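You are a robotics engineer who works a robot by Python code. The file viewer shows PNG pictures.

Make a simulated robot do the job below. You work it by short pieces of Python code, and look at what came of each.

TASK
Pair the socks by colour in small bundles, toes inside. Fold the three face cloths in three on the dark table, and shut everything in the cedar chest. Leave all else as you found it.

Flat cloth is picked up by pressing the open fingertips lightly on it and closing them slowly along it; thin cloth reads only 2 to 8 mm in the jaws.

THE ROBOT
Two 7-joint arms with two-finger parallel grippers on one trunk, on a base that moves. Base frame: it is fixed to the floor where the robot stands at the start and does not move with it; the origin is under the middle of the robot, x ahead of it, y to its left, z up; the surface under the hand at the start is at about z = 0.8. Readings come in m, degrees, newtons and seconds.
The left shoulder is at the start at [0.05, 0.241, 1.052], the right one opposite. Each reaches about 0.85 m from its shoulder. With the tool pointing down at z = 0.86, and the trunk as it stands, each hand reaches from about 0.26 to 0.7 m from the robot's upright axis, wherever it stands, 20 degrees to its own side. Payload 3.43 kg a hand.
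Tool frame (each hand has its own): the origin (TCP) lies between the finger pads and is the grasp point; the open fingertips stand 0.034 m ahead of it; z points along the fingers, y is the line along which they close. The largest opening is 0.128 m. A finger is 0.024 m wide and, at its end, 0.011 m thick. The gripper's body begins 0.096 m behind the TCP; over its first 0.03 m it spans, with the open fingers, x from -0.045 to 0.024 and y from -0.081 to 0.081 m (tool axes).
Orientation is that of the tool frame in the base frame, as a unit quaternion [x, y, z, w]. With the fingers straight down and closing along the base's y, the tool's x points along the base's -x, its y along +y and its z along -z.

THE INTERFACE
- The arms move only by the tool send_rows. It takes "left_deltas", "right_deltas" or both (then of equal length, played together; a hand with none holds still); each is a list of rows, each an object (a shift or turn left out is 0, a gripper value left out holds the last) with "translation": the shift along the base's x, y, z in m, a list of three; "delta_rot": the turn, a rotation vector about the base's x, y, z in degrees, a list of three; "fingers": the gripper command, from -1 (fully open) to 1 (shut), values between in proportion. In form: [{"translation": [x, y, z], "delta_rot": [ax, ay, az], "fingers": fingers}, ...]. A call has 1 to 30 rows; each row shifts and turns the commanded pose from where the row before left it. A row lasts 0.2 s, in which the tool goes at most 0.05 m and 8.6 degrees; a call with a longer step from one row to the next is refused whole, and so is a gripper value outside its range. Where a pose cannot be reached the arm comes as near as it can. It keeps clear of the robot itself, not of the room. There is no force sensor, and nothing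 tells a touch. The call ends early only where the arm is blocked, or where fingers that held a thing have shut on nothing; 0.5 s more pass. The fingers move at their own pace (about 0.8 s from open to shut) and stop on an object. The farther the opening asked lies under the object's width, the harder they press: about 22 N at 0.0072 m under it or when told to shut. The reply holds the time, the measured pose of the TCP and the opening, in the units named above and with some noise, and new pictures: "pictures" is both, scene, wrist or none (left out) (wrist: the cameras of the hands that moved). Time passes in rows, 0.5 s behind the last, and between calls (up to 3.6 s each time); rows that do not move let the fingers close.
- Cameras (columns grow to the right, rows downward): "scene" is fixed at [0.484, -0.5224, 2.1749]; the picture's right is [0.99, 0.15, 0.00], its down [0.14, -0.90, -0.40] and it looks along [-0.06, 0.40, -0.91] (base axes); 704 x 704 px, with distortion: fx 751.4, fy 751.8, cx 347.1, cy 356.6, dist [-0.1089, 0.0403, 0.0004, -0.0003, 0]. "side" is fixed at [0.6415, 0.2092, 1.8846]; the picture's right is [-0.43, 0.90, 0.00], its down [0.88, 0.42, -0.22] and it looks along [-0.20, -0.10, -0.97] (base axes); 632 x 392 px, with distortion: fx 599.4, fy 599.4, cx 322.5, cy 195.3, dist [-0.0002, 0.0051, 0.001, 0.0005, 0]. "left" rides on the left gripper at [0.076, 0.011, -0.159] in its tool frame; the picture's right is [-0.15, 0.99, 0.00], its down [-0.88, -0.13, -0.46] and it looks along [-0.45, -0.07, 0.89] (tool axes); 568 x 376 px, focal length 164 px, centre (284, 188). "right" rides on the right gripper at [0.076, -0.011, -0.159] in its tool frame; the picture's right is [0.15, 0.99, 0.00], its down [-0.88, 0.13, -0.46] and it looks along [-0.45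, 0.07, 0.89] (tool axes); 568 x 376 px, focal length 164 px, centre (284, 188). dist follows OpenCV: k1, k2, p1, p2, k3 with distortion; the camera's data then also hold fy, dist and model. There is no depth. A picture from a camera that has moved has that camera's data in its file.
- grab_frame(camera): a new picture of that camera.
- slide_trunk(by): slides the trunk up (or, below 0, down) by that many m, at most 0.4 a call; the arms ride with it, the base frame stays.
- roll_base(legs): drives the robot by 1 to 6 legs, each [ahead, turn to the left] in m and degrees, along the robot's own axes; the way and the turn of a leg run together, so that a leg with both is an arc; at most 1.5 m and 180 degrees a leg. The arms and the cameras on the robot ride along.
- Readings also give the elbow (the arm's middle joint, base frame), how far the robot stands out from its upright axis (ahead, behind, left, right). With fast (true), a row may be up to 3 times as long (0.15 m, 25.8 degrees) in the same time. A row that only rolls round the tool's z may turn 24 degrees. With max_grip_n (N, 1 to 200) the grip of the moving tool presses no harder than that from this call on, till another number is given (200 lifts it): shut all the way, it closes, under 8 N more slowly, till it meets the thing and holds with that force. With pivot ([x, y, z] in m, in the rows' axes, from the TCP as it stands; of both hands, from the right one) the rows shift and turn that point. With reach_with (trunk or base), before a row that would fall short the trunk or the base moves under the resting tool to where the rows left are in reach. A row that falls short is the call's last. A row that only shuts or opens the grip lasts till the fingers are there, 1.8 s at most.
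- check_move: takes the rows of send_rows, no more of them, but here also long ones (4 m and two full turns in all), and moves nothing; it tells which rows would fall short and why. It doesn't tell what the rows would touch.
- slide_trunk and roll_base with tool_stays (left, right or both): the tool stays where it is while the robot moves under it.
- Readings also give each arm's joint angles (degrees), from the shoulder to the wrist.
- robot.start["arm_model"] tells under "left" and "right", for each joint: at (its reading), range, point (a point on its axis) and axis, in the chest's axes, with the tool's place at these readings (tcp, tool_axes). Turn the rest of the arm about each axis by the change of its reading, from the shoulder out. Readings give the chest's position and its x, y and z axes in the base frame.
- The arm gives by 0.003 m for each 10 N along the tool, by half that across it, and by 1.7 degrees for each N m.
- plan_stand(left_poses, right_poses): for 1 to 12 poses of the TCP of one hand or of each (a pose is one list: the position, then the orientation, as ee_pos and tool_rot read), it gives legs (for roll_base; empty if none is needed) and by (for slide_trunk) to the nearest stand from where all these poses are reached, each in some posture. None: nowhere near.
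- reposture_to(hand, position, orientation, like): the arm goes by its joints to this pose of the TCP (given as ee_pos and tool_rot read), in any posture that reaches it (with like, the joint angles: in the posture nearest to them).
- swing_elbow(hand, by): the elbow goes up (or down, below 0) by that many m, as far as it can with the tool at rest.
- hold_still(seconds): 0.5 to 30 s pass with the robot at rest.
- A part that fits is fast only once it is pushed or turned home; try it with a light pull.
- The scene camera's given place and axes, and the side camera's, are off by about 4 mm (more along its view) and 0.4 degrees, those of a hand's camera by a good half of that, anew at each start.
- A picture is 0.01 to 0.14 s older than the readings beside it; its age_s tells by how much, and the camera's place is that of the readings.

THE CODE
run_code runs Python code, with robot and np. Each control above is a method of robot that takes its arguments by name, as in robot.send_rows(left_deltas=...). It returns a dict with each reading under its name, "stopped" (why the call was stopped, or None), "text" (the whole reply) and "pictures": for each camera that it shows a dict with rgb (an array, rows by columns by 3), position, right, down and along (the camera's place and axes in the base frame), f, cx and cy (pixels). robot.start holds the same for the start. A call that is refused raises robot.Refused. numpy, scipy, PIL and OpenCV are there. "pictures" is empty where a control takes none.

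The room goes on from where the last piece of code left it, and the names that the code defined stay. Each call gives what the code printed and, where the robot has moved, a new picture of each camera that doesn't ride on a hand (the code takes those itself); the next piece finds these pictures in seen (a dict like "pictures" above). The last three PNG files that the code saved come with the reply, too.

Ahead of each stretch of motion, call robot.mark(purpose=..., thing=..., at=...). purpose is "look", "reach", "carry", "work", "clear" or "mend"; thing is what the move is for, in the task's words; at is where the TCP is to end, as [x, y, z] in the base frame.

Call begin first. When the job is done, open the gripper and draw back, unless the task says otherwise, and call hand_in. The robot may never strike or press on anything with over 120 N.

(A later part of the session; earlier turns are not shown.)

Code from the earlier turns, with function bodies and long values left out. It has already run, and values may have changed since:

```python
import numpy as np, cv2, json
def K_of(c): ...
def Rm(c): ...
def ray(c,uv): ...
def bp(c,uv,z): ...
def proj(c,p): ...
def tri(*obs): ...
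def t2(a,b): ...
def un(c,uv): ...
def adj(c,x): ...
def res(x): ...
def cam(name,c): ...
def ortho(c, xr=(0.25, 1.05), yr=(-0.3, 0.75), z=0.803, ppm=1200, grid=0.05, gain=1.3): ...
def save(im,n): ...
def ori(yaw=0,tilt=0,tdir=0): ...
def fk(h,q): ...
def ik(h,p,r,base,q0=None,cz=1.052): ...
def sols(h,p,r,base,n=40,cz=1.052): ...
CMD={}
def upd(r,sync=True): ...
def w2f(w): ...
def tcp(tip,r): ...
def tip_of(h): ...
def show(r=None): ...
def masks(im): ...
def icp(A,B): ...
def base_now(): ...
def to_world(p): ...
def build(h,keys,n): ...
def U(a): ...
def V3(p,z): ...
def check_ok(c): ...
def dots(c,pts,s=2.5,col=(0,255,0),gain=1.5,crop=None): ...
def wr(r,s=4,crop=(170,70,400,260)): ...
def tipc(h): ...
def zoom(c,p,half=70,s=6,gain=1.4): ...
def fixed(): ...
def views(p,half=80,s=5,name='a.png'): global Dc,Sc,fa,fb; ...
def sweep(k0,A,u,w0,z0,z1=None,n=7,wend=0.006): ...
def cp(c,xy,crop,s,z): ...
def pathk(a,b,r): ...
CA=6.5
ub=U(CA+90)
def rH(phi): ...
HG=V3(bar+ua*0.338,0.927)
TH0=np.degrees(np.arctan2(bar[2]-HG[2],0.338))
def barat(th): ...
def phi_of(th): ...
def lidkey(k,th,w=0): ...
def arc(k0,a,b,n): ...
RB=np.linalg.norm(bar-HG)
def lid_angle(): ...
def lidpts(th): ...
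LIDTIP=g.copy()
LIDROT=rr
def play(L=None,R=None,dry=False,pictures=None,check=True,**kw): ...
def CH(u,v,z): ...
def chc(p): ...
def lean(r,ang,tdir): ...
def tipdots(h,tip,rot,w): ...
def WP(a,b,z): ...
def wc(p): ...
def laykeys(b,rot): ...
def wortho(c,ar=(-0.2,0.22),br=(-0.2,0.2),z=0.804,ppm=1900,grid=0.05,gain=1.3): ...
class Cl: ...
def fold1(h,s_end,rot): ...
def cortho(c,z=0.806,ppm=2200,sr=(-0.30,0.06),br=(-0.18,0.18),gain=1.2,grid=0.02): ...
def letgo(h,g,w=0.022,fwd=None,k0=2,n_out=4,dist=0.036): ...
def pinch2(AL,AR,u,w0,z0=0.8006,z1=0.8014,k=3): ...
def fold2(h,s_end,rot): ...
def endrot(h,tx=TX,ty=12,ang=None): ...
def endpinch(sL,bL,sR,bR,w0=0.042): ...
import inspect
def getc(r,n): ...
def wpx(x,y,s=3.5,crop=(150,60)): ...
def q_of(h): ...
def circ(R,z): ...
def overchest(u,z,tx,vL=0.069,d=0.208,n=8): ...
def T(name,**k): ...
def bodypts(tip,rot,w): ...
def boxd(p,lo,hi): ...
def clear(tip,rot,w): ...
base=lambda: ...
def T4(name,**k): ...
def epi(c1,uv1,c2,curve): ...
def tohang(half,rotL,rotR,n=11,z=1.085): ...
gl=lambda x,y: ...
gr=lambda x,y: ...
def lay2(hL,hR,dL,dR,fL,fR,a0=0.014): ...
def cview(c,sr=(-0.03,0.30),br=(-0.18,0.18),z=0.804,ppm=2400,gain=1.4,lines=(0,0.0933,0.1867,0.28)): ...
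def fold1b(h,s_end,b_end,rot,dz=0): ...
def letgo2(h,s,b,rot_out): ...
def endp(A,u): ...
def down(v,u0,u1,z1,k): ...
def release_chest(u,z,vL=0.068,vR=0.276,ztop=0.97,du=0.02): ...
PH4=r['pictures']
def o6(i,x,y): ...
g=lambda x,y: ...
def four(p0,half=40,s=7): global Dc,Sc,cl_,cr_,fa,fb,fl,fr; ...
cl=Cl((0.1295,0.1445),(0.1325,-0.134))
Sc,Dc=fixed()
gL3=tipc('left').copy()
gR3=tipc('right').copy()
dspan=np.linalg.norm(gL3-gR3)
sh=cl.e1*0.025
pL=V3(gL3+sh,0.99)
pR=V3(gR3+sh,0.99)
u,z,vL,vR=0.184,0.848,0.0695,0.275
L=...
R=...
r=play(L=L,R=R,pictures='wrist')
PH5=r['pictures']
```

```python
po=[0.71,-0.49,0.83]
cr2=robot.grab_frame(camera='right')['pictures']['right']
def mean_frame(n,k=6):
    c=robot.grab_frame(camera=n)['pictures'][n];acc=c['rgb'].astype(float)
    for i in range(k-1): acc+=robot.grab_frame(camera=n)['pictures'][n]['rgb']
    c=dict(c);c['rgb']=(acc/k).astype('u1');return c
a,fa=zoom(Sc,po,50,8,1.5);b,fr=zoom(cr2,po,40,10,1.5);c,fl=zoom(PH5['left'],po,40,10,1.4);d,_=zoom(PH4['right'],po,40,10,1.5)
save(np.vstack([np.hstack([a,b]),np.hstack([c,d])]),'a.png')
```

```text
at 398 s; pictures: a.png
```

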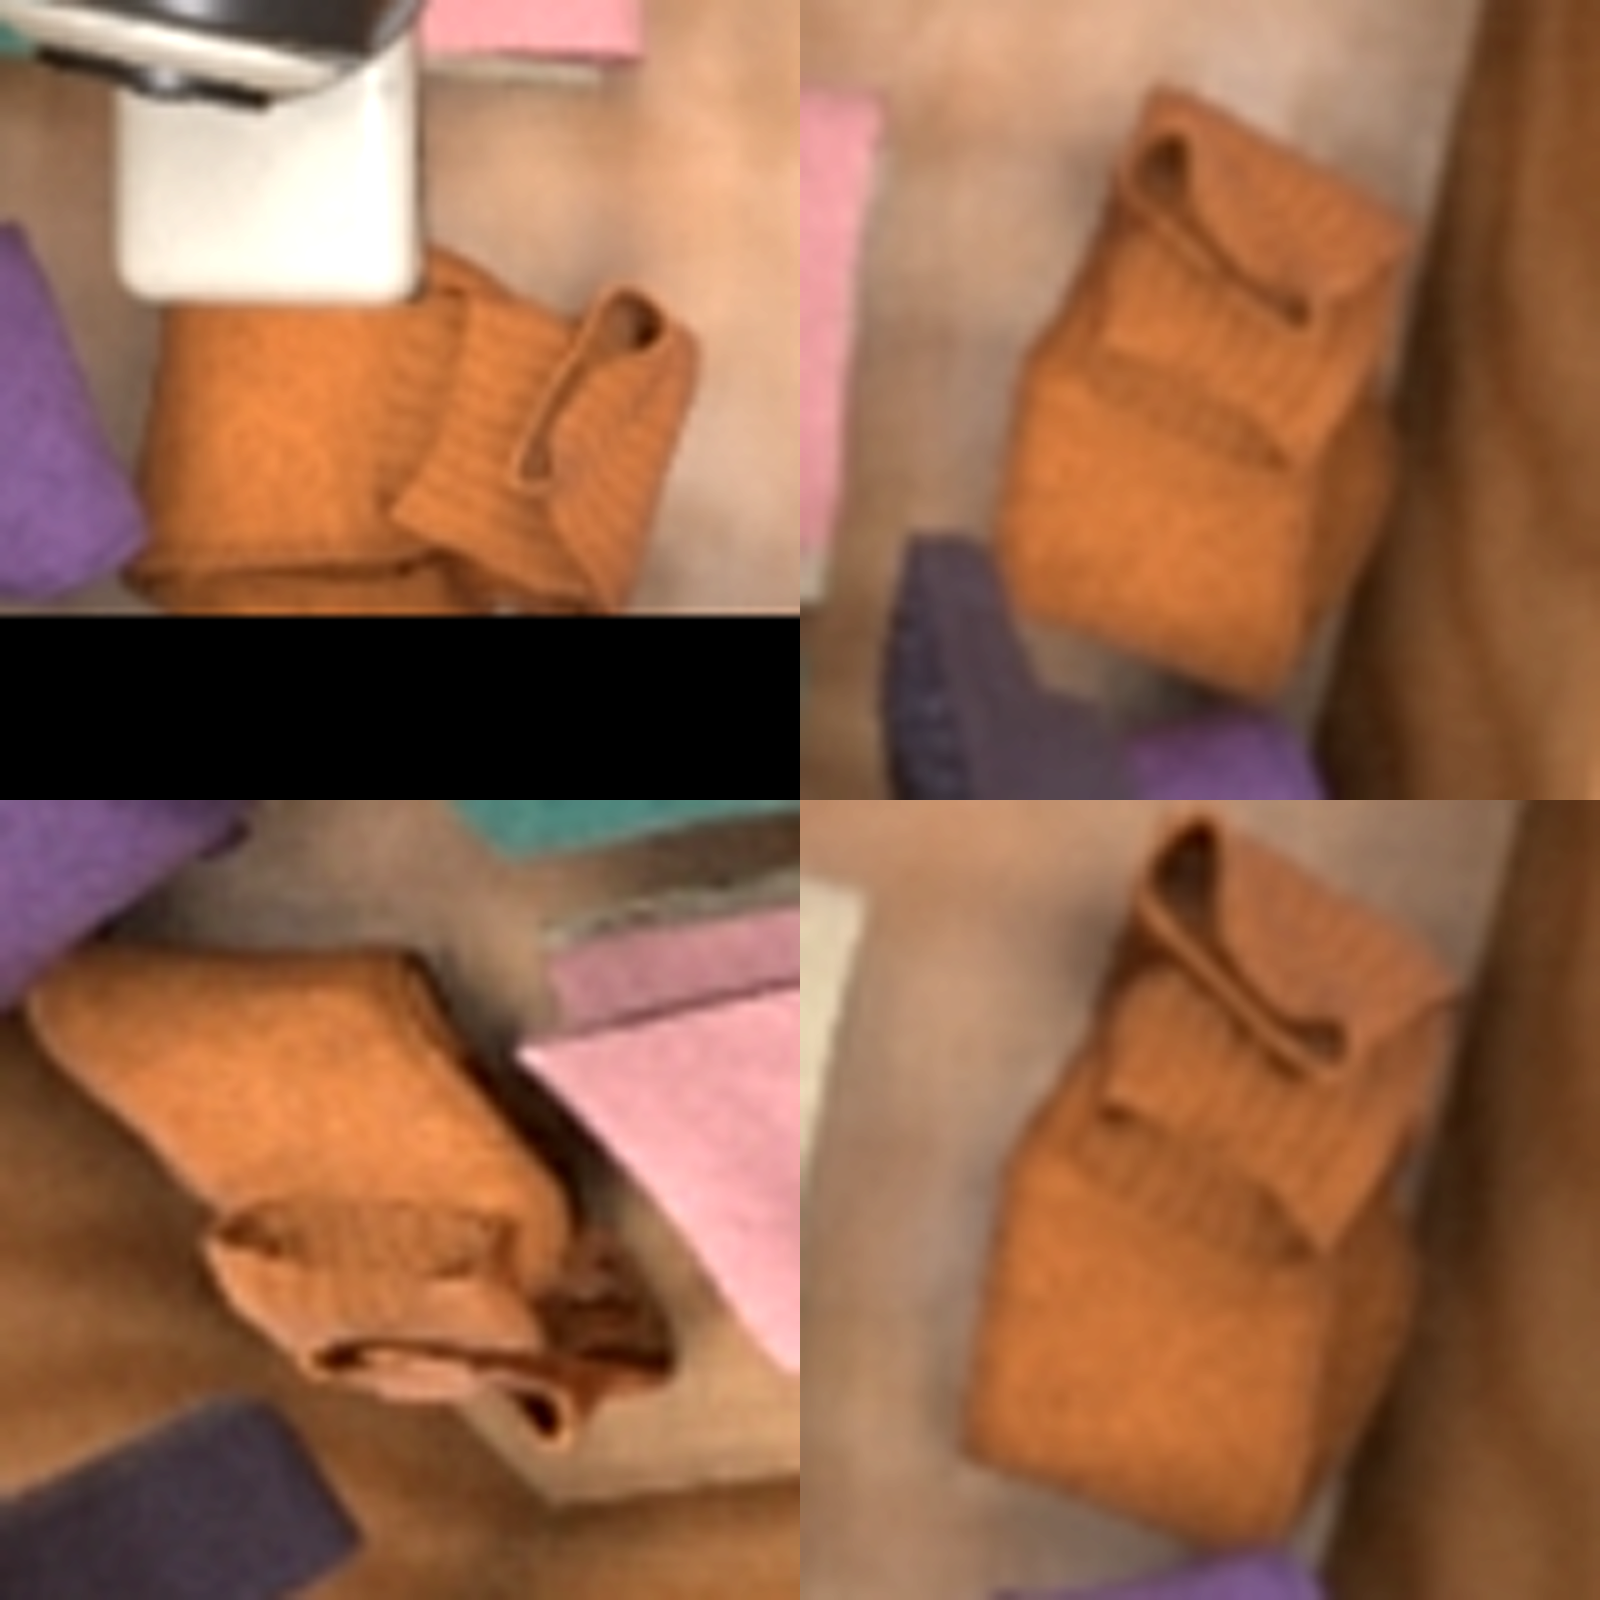

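```python
s0=robot.start['pictures']['scene']['rgb']
save(np.clip(cv2.resize(np.hstack([s0,Sc['rgb']]),None,fx=1.35,fy=1.35,interpolation=cv2.INTER_CUBIC)*1.3,0,255).astype('u1'),'a.png')
print(HG,RB,LIDTIP,barat(95.7),LIDROT.apply([0,0,1]),LIDROT.apply([0,1,0]),LIDROT.apply([1,0,0]))
for nm,ps,pr in(('cuff tip',(630,290),(1160-800,90)),('cuff2',(395,520),(1290-800,462)),('near',(130,575),(1275-800,700))):
    print(nm,tri((Sc,fa(*ps)),(cr2,fr(*pr))))
```

```text
[ 0.81   -0.3202  0.927 ] 0.3365534875766407 [ 0.8623 -0.3143  1.2563] [ 0.8491 -0.3158  1.2612] [ 0.9454  0.1077 -0.3075] [0.3056 0.0348 0.9515] [-0.1132  0.9936 -0.    ]
cuff tip (array([ 0.7574, -0.4599,  0.8414]), [0.0059, 0.0059])
cuff2 (array([ 0.7059, -0.5112,  0.8314]), [0.0027, 0.0027])
near (array([ 0.6549, -0.5296,  0.8175]), [0.002, 0.002])
at 398 s; pictures: a.png
```

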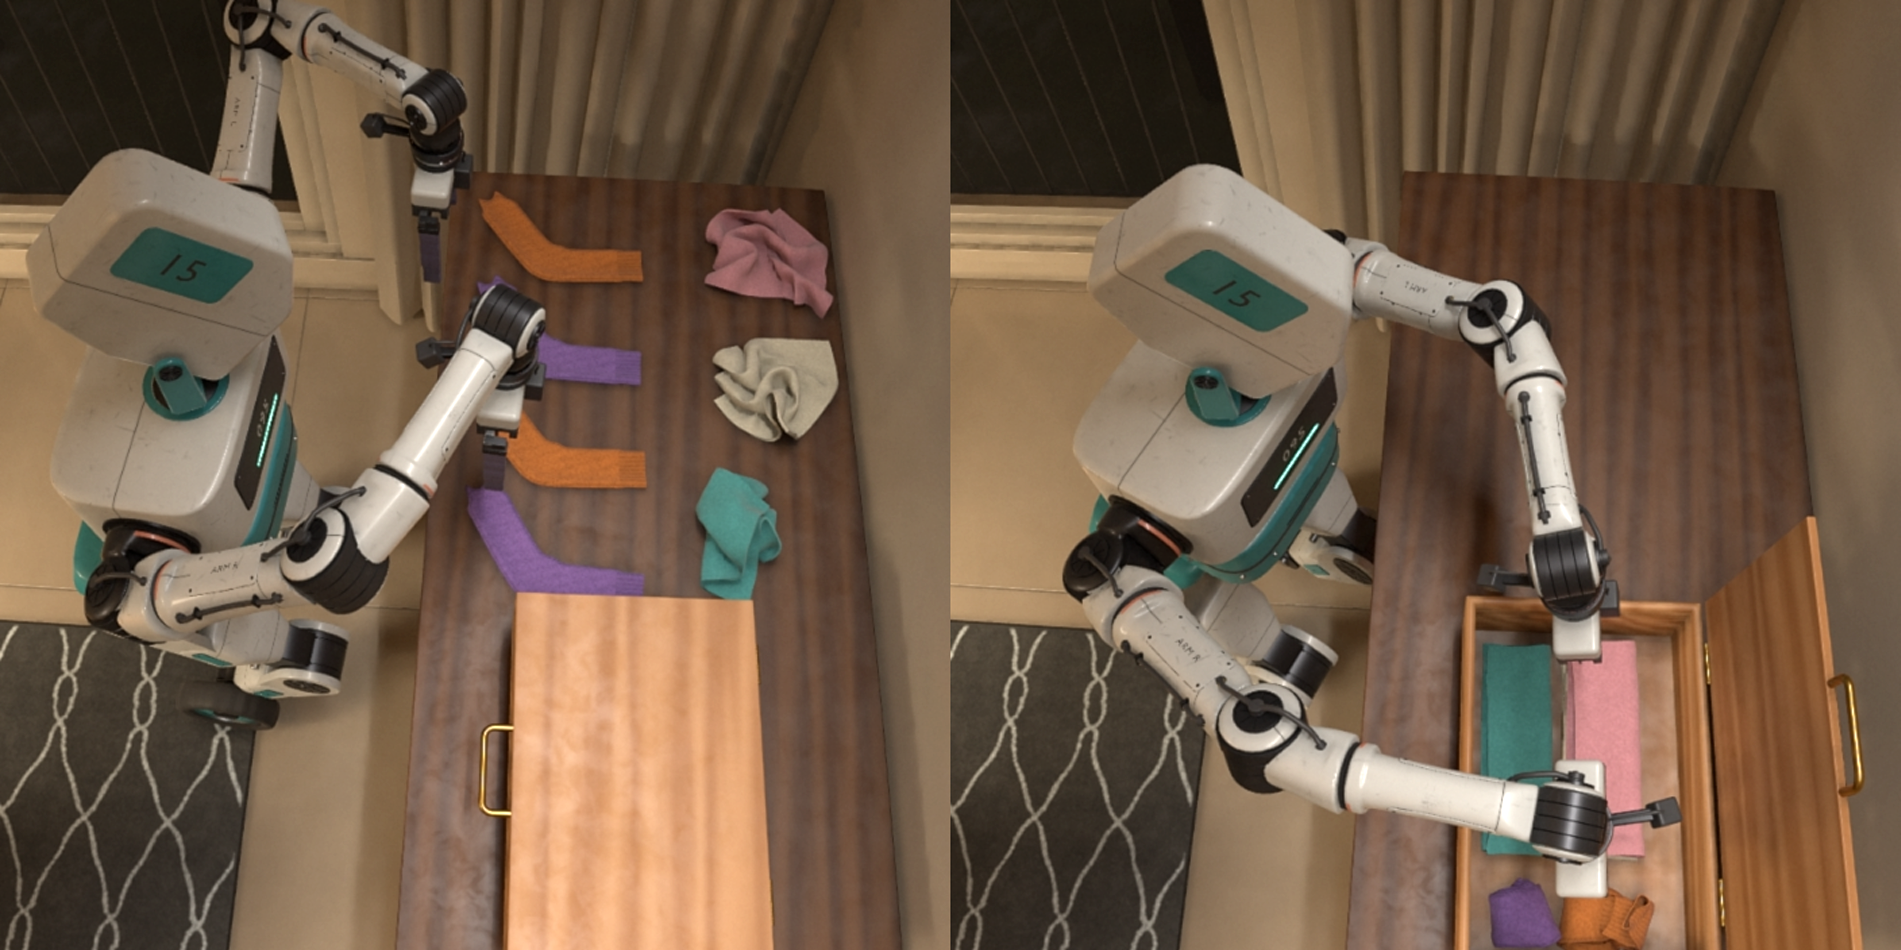

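```python
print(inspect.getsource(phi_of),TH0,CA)
q=q_of('right')
for ph in(72,78,84):
    ro=rH(ph);tp=barat(95.7)+0.015*ro.apply([0,0,1])
    qq,e,er,pts=ik('right',tcp(tp,ro),ro,base(),q0=q);print(ph,round(e,1),round(er,1),qq.round())
for th in(90,75,60,45,30,15,0):
    k=lidkey(0,th);q,e,er,pts=ik('right',tcp(k[1],k[2]),k[2],base(),q0=q);print(th,round(phi_of(th)),k[1].round(3),round(e,1),round(er,1),q.round())
# the bar as it stands now
b0=barat(95.7);a,fa=zoom(Sc,b0,70,6,1.4)
save(np.hstack([a,dots(Sc,[b0+ub*t for t in np.linspace(-0.05,0.05,5)],s=6,crop=(600,475,704,615),col=(0,255,0))]),'a.png')
```

```text
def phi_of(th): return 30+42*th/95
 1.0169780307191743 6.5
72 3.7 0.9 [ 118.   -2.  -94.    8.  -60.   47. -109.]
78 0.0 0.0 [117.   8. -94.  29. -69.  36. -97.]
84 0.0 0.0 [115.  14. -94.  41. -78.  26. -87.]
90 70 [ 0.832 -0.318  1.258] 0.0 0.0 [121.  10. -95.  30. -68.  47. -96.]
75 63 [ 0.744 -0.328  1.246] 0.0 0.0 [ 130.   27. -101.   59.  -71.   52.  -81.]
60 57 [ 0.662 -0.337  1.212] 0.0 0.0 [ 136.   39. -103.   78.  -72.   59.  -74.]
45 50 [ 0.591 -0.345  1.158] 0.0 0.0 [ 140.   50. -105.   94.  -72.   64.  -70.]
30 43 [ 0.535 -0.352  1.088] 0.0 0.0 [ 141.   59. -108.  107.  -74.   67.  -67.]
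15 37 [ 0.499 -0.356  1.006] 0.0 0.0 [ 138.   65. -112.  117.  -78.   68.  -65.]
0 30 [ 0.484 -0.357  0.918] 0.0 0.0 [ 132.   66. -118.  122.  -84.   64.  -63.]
at 398 s; pictures: a.png
```

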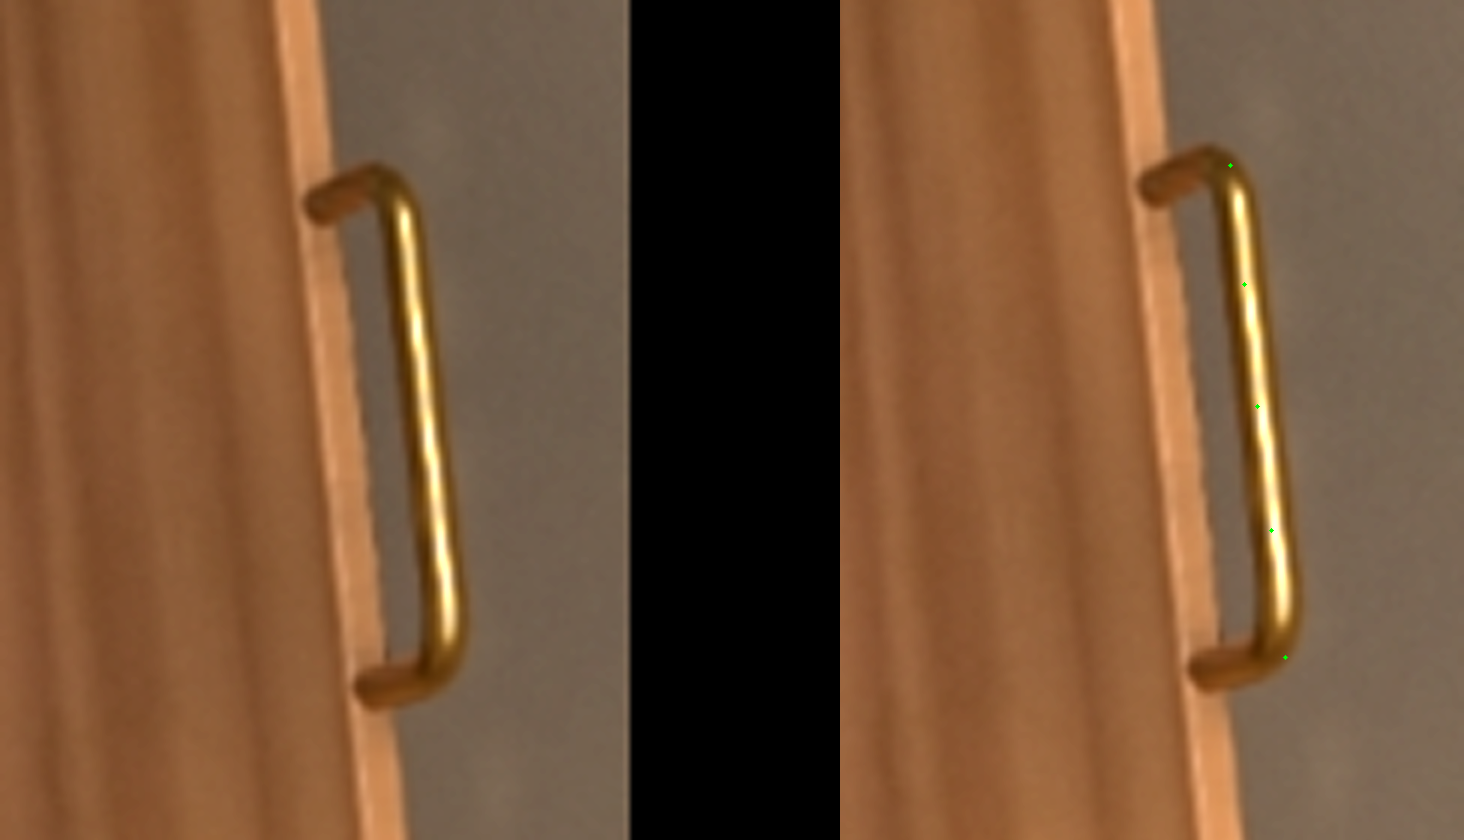

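```python
def phi_of(th): return 30+49*th/95.7
roL=rH(79);zL=roL.apply([0,0,1]);bar=barat(95.6)
pre=bar-zL*0.04
robot.mark(purpose='reach',thing='cedar chest lid',at=tcp(bar+zL*0.017,roL).tolist())
R=[(7,np.array([0.70,-0.365,1.15]),None,0.028),(12,np.array([0.755,-0.33,1.258]),None,0.024),(15,pre,roL,0.023)]
L=[(3,np.array([0.62,-0.115,0.99]),None,0.04),(13,np.array([0.54,0.17,1.02]),ori(-10,12,-10),0.128)]
B=build('right',R,15);print([clear(p+r_.apply([0,0,0.034]),r_,0.026)[1] for p,r_ in zip(B[1],B[2])])
play(L=L,R=R,dry=True)
```

```text
[np.float64(0.0663), np.float64(0.0705), np.float64(0.0749), np.float64(0.0804), np.float64(0.0889), np.float64(0.0809), np.float64(0.0728), np.float64(0.0651), np.float64(0.0571), np.float64(0.0477), np.float64(0.0386), np.float64(0.0401), np.float64(0.0281), np.float64(0.0075), np.float64(0.0035), np.float64(0.0054)]
16 rows: every row is in reach
at 398 s; pictures: scene, side
```

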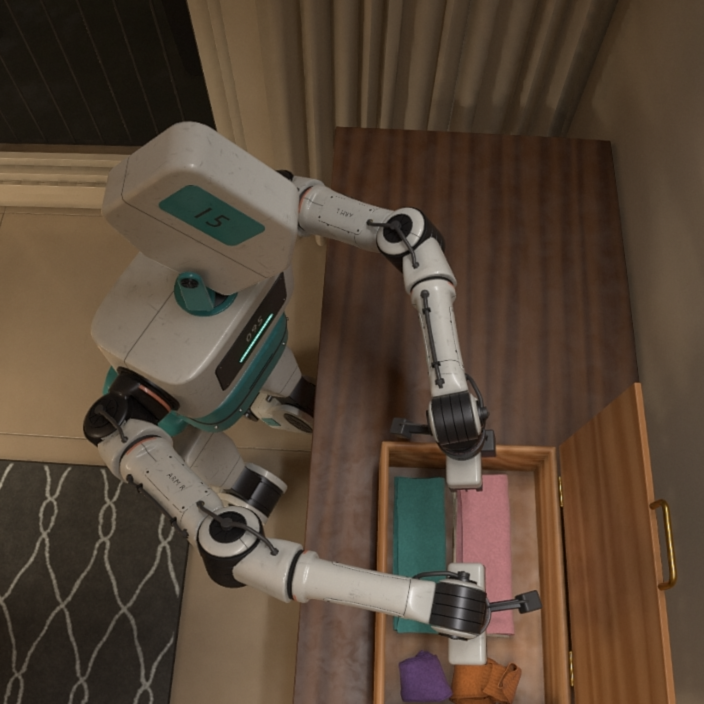

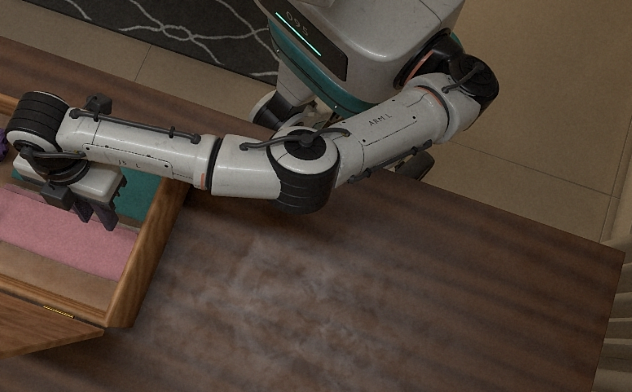

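```python
r=play(L=L,R=R,pictures='wrist');show()
c=r['pictures']['right'];Sc,Dc=fixed()
a,fa=zoom(Sc,bar-zL*0.03,60,7,1.4)
b=dots(c,tipdots('right',bar+zL*0.017,roL,0.023)+[bar+ub*t for t in np.linspace(-0.04,0.04,5)],s=6,crop=(210,80,370,220),col=(0,255,0),gain=1.4)
save(np.hstack([a,b]),'a.png')
```

```text
left tip [0.54   0.1695 1.0198] w 0.1278 err mm [-0.1 -0.5 -0.3] q [ 138.   63.  -95.  121.  117. -107.   70.] elb [0.441, 0.453, 1.168]
right tip [ 0.8094 -0.321   1.2686] w 0.0235 err mm [-0.2 -0.7 -0.4] q [121.  24. -96.  56. -83.  33. -78.] elb [0.273, -0.399, 1.203]
t 401.8 stopped None base [0.1154, 0.0304, -20.6] chest [0.1141, 0.0323, 1.053]
at 402 s; pictures: scene, side, a.png
```

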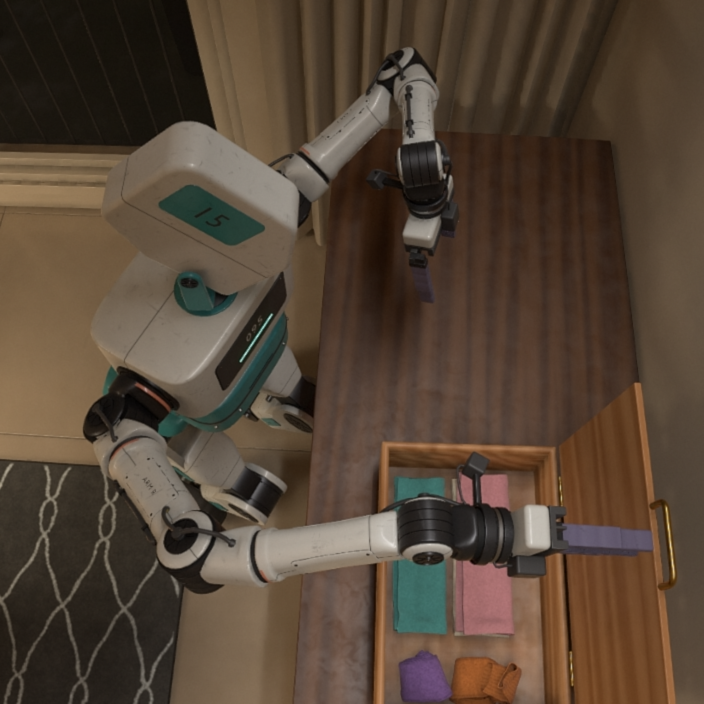

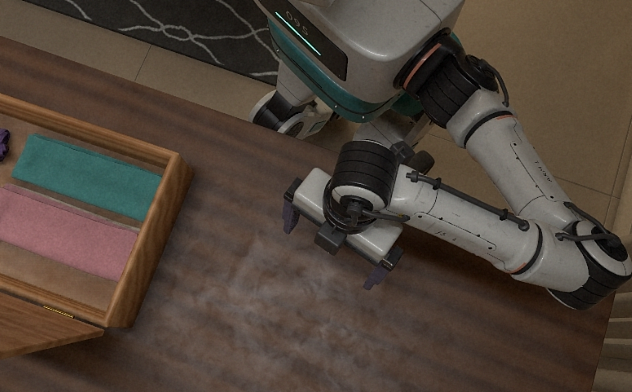

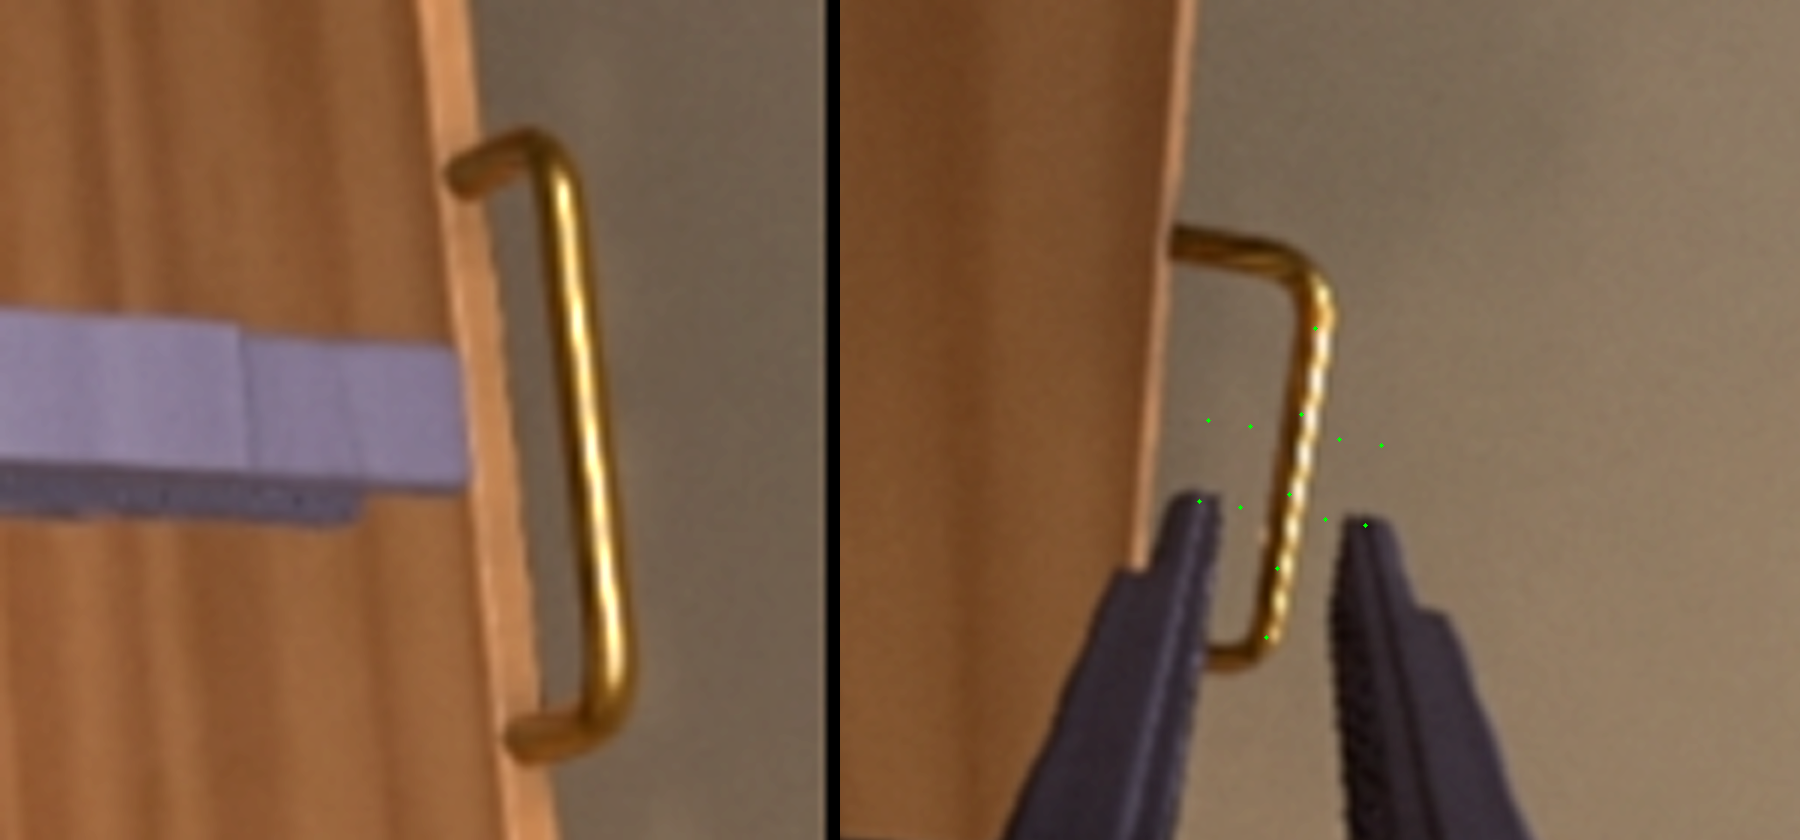

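```python
gp=bar+zL*0.018
r=play(R=[(2,bar-zL*0.006,None,0.023),(4,gp,None,0.023),(5,gp,None,0)],pictures='wrist');show()
c=r['pictures']['right'];Sc,Dc=fixed()
a,fa=zoom(Sc,bar-zL*0.03,60,7,1.4)
save(np.hstack([a,dots(c,None,s=6,crop=(210,80,370,220),gain=1.4)]),'a.png')
play(R=arc(0,95.6,0.2,23),dry=True)
```

```text
left tip [0.5399 0.1693 1.0198] w 0.1278 err mm [-0.2 -0.7 -0.3] q [ 138.   63.  -95.  121.  117. -107.   70.] elb [0.441, 0.453, 1.168]
right tip [ 0.8655 -0.3154  1.2588] w 0.0088 err mm [-0.7 -1.5  0.9] q [115.   9. -88.  29. -75.  36. -97.] elb [0.329, -0.334, 1.184]
t 403.6 stopped None base [0.1154, 0.0304, -20.6] chest [0.114, 0.0322, 1.053]
23 rows: every row is in reach
at 404 s; pictures: scene, side, a.png
```

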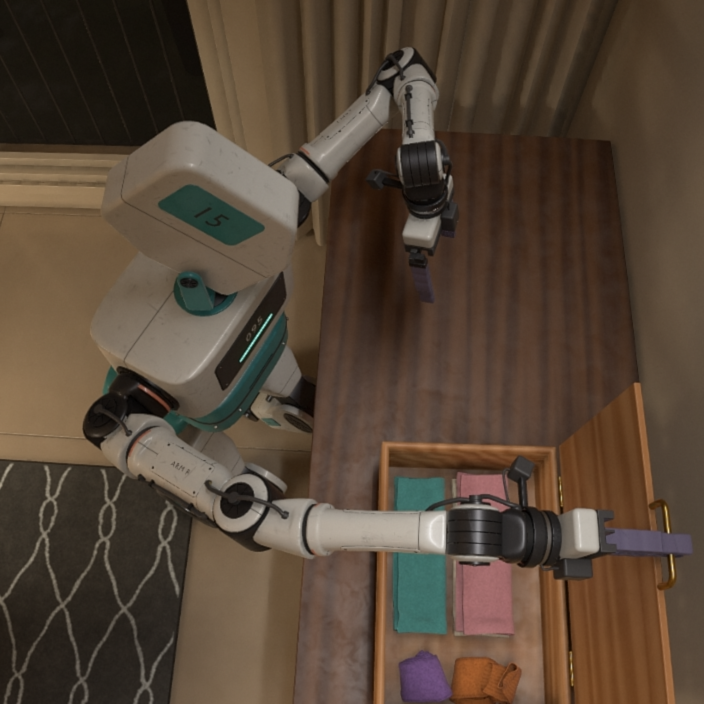

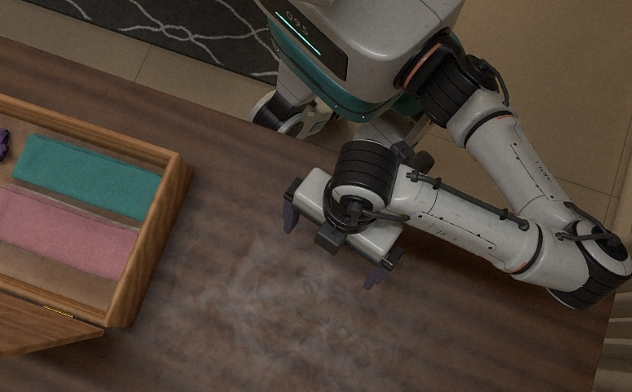

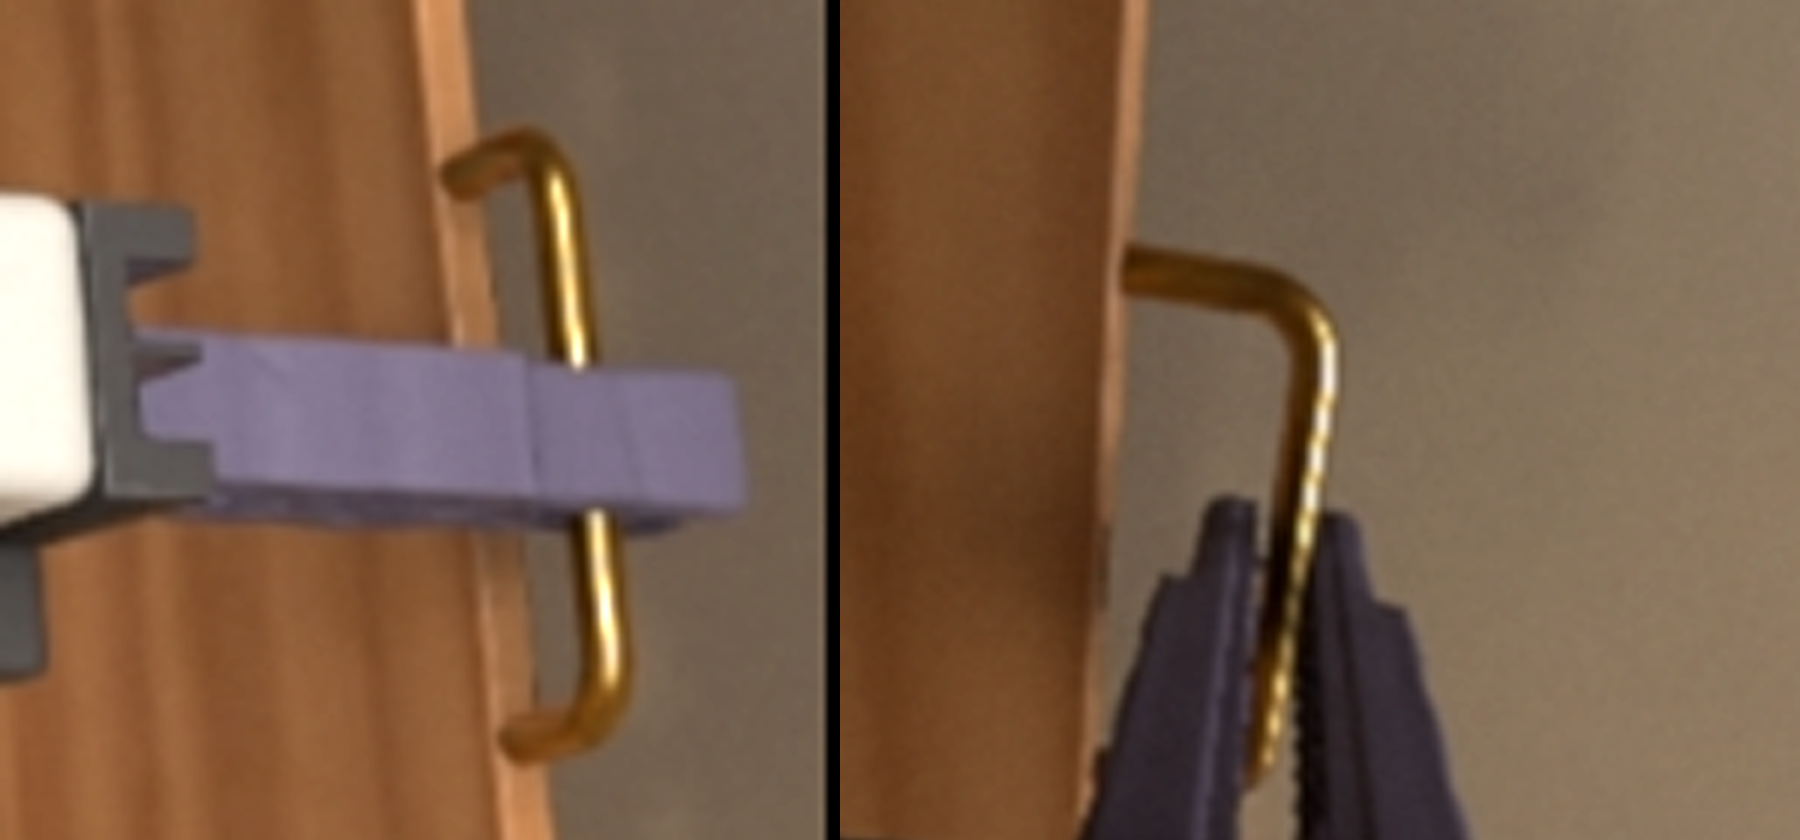

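```python
robot.mark(purpose='work',thing='cedar chest lid',at=tcp(lidkey(0,0)[1],lidkey(0,0)[2]).tolist())
r=play(R=arc(0,95.6,1.5,23),pictures='wrist');show()
c=r['pictures']['right']
views(barat(0),half=110,s=4)
save(dots(c,None,s=3,crop=(100,0,470,260),gain=1.2),'b.png')
```

```text
left tip [0.5401 0.1694 1.0198] w 0.1278 err mm [-0.  -0.6 -0.3] q [ 138.   63.  -95.  120.  117. -107.   70.] elb [0.441, 0.453, 1.168]
right tip [ 0.4844 -0.3578  0.9269] w 0.0088 err mm [-0.2 -0.4 -0.3] q [ 128.   68. -112.  122.  -85.   66.  -63.] elb [0.082, -0.512, 1.13]
t 408.6 stopped None base [0.1155, 0.0304, -20.5] chest [0.1142, 0.0322, 1.0528]
at 409 s; pictures: scene, side, a.png, b.png
```

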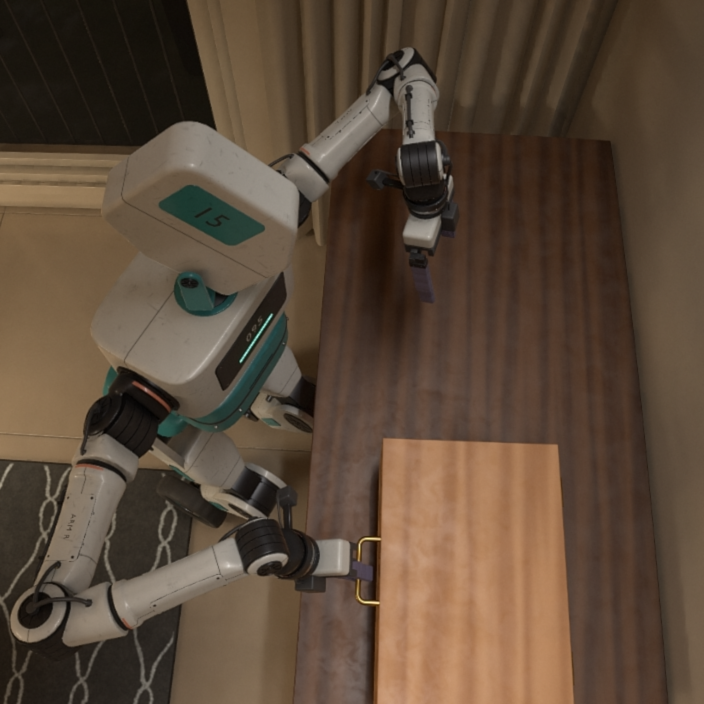

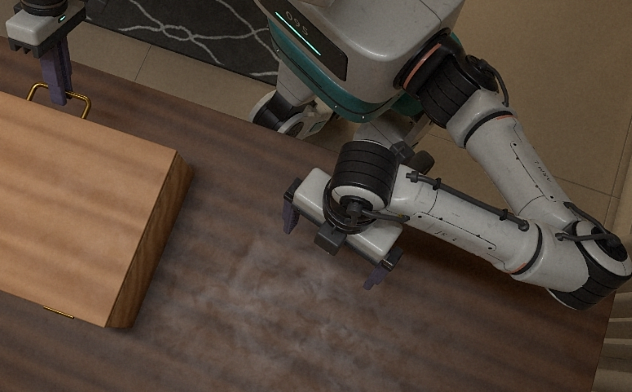

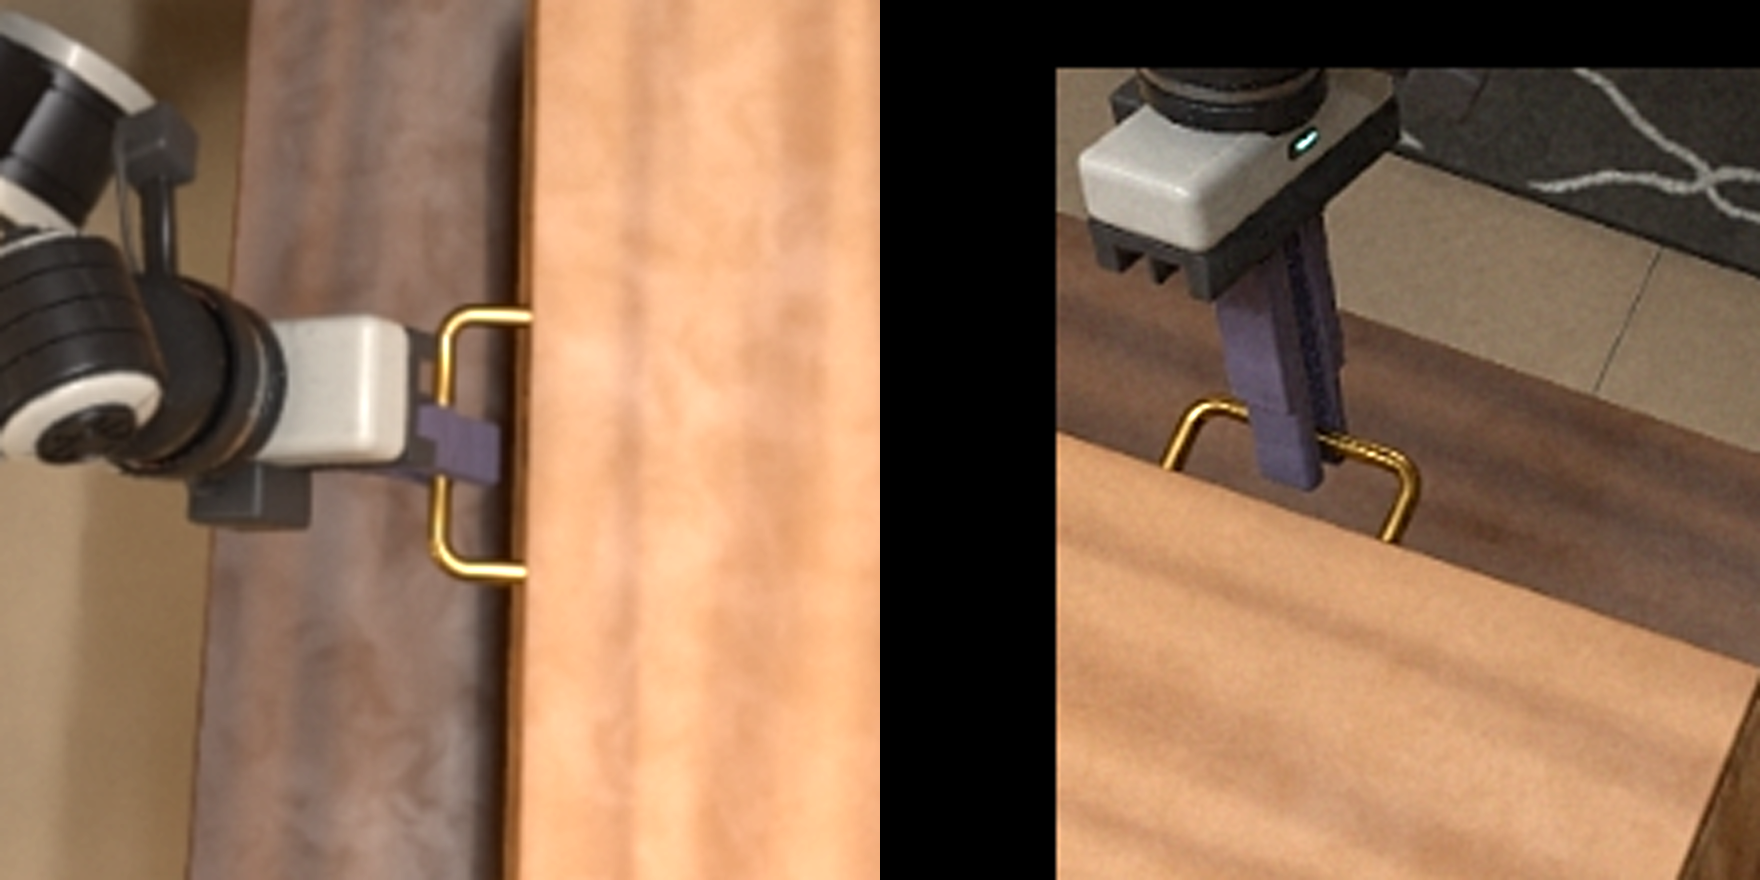

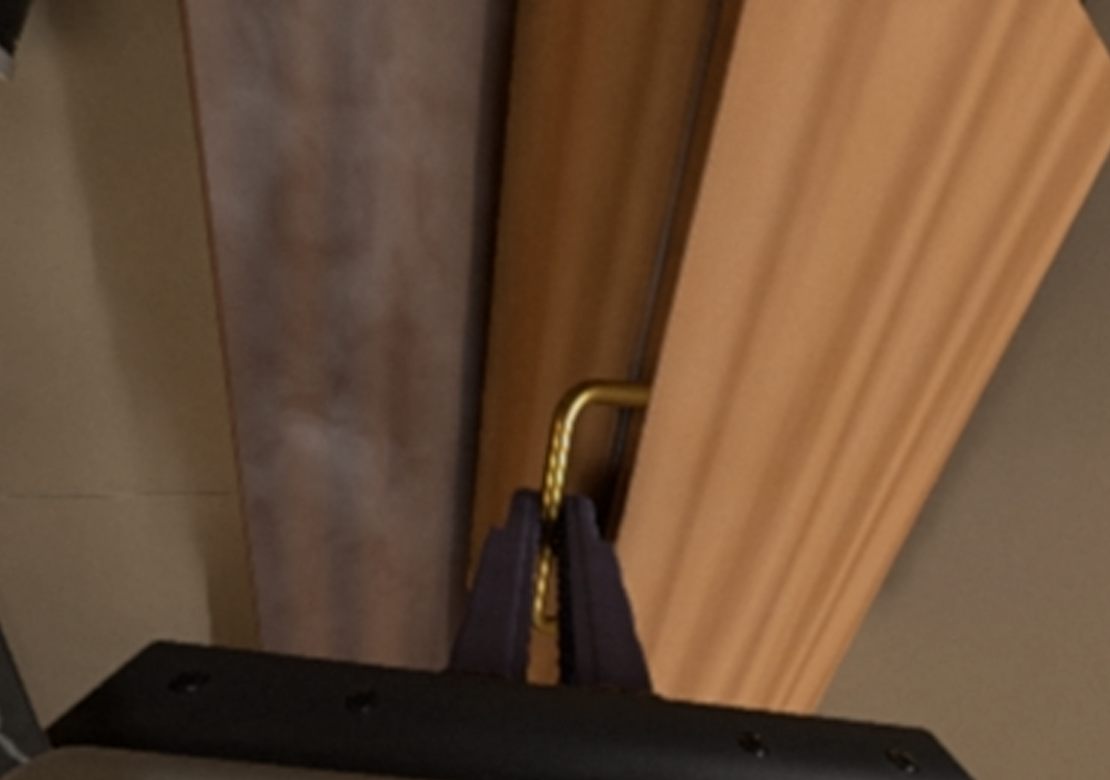

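```python
print(CMD)
print(lidkey(2,0.0))
```

```text
{'left': [array([0.533 , 0.1712, 1.0533]), Rotation.from_matrix(array([[-0.9633,  0.1736,  0.2048],
                            [ 0.1699,  0.9848, -0.0361],
                            [-0.2079, -0.    , -0.9781]])), np.float64(0.128)], 'right': [array([ 0.4673, -0.3593,  0.9564]), Rotation.from_matrix(array([[-0.1132,  0.8537,  0.5083],
                            [ 0.9936,  0.0973,  0.0579],
                            [-0.    ,  0.5116, -0.8592]])), np.float64(0.0)]}
(2, array([ 0.4841, -0.3574,  0.9183]), Rotation.from_matrix(array([[-0.1132,  0.8605,  0.4968],
                            [ 0.9936,  0.098 ,  0.0566],
                            [-0.    ,  0.5   , -0.866 ]])), 0)
at 409 s; pictures: none, as the robot has not moved
```

```python
k=lidkey(2,0.0)
robot.mark(purpose='work',thing='cedar chest lid',at=tcp(k[1],k[2]).tolist())
r=play(R=[k],pictures='wrist');show()
save(r['pictures']['right']['rgb'],'w.png')
views(np.array([0.52,-0.36,0.88]),0.12,4)
```

```text
left tip [0.5398 0.1695 1.0199] w 0.1278 err mm [-0.3 -0.5 -0.2] q [ 138.   63.  -95.  120.  117. -107.   70.] elb [0.441, 0.453, 1.168]
right tip [ 0.4841 -0.3579  0.921 ] w 0.0088 err mm [-0.2 -0.4  2.6] q [ 127.   68. -112.  122.  -86.   66.  -63.] elb [0.083, -0.512, 1.129]
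t 409.4 stopped None base [0.1155, 0.0304, -20.6] chest [0.1139, 0.0325, 1.0529]
Traceback (most recent call last):
  File "code159", line 5, in <module>
    views(np.array([0.52,-0.36,0.88]),0.12,4)
    ~~~~~^^^^^^^^^^^^^^^^^^^^^^^^^^^^^^^^^^^^
  File "code19", line 5, in views
    a,fa=zoom(Sc,p,half,s);b,fb=zoom(Dc,p,half,s);save(np.hstack([a,b]),name)
         ~~~~^^^^^^^^^^^^^
  File "code16", line 4, in zoom
    im=cv2.copyMakeBorder(c['rgb'],300,300,300,300,cv2.BORDER_CONSTANT)[v0+300:v0+300+2*half,u0+300:u0+300+2*half]
       ~~~~~~~~~~~~~~~~~~~~~~~~~~~~~~~~~~~~~~~~~~~~~~~~~~~~~~~~~~~~~~~~^^^^^^^^^^^^^^^^^^^^^^^^^^^^^^^^^^^^^^^^^^^
TypeError: slice indices must be integers or None or have an __index__ method
at 409 s; pictures: scene, side, w.png
```

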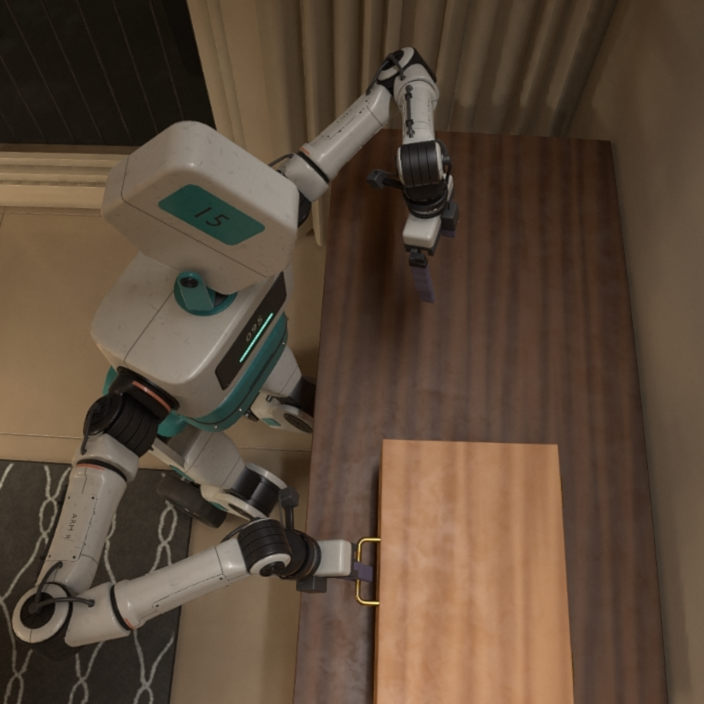

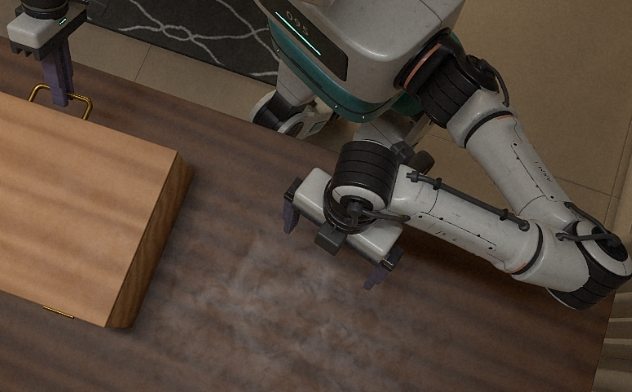

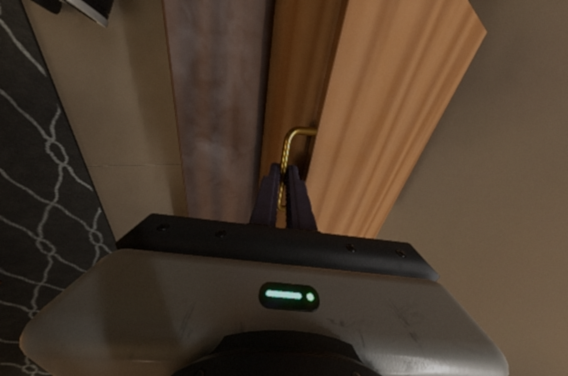

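```python
rr=CMD['right'][1]; t0=tipc('right'); ax=rr.apply([0,0,1])
t1=t0+np.array([0,0,0.002])
end=np.array([0.42,-0.37,1.03])
robot.mark(purpose='clear',thing='cedar chest lid',at=tcp(end,rr).tolist())
r=play(R=[(1,t1,rr,0.022),(3,t1,rr,0.022),(5,t1-0.05*ax,rr,0.022),(8,end,rr,0.128),(9,end,rr,0.128)],pictures='wrist');show()
save(r['pictures']['right']['rgb'],'w.png')
```

```text
left tip [0.5401 0.1694 1.0198] w 0.1278 err mm [-0.  -0.6 -0.3] q [ 138.   63.  -95.  120.  117. -107.   70.] elb [0.441, 0.453, 1.168]
right tip [ 0.4194 -0.3703  1.0301] w 0.1278 err mm [-0.7 -0.4  0.1] q [ 142.   73. -104.  119.  -70.   85.  -68.] elb [0.041, -0.508, 1.135]
t 411.5 stopped None base [0.1154, 0.0304, -20.6] chest [0.1142, 0.0323, 1.0526]
at 411 s; pictures: scene, side, w.png
```

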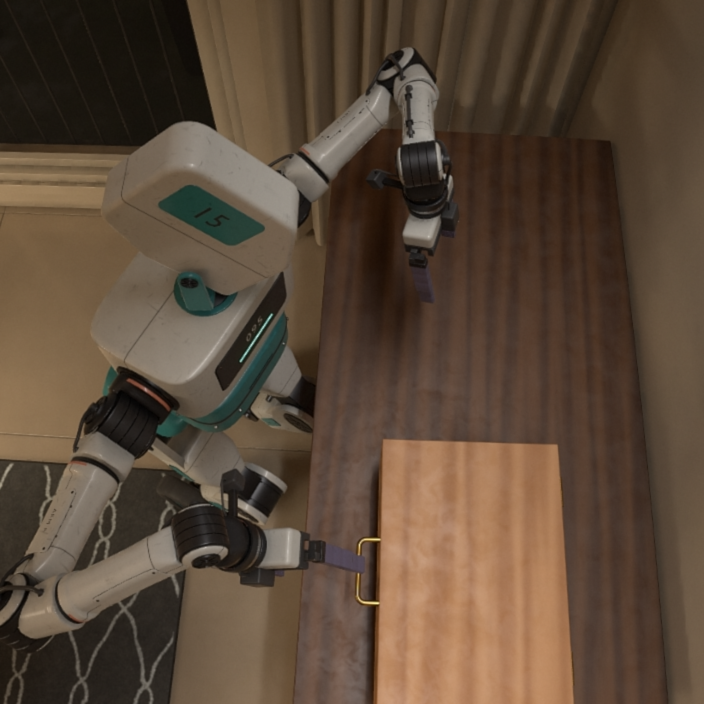

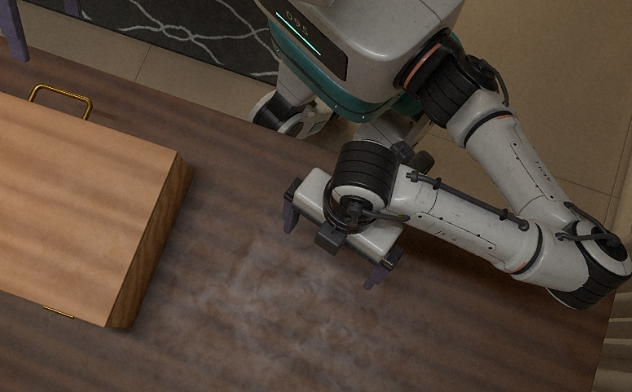

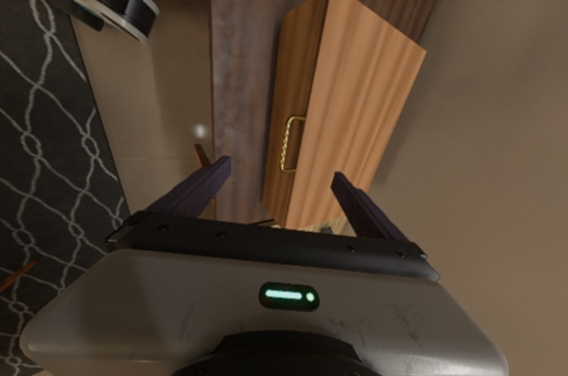

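```python
import cv2
s0=robot.start['pictures']
print(s0.keys())
a=s0['scene']['rgb'];b=seen['scene']['rgb']
save(cv2.resize(np.hstack([a[400:704,330:640],b[400:704,330:640]]),None,fx=2.2,fy=2.2,interpolation=cv2.INTER_CUBIC),'a.png')
a=s0['side']['rgb'];b=seen['side']['rgb']
save(cv2.resize(np.hstack([a[60:350,0:230],b[60:350,0:230]]),None,fx=3,fy=3,interpolation=cv2.INTER_CUBIC),'b.png')
l=robot.grab_frame(camera='left')['pictures']['left']['rgb']
save(cv2.resize(l,None,fx=2,fy=2,interpolation=cv2.INTER_CUBIC),'c.png')
```

```text
dict_keys(['scene', 'right', 'left', 'side'])
at 411 s; pictures: a.png, b.png, c.png
```

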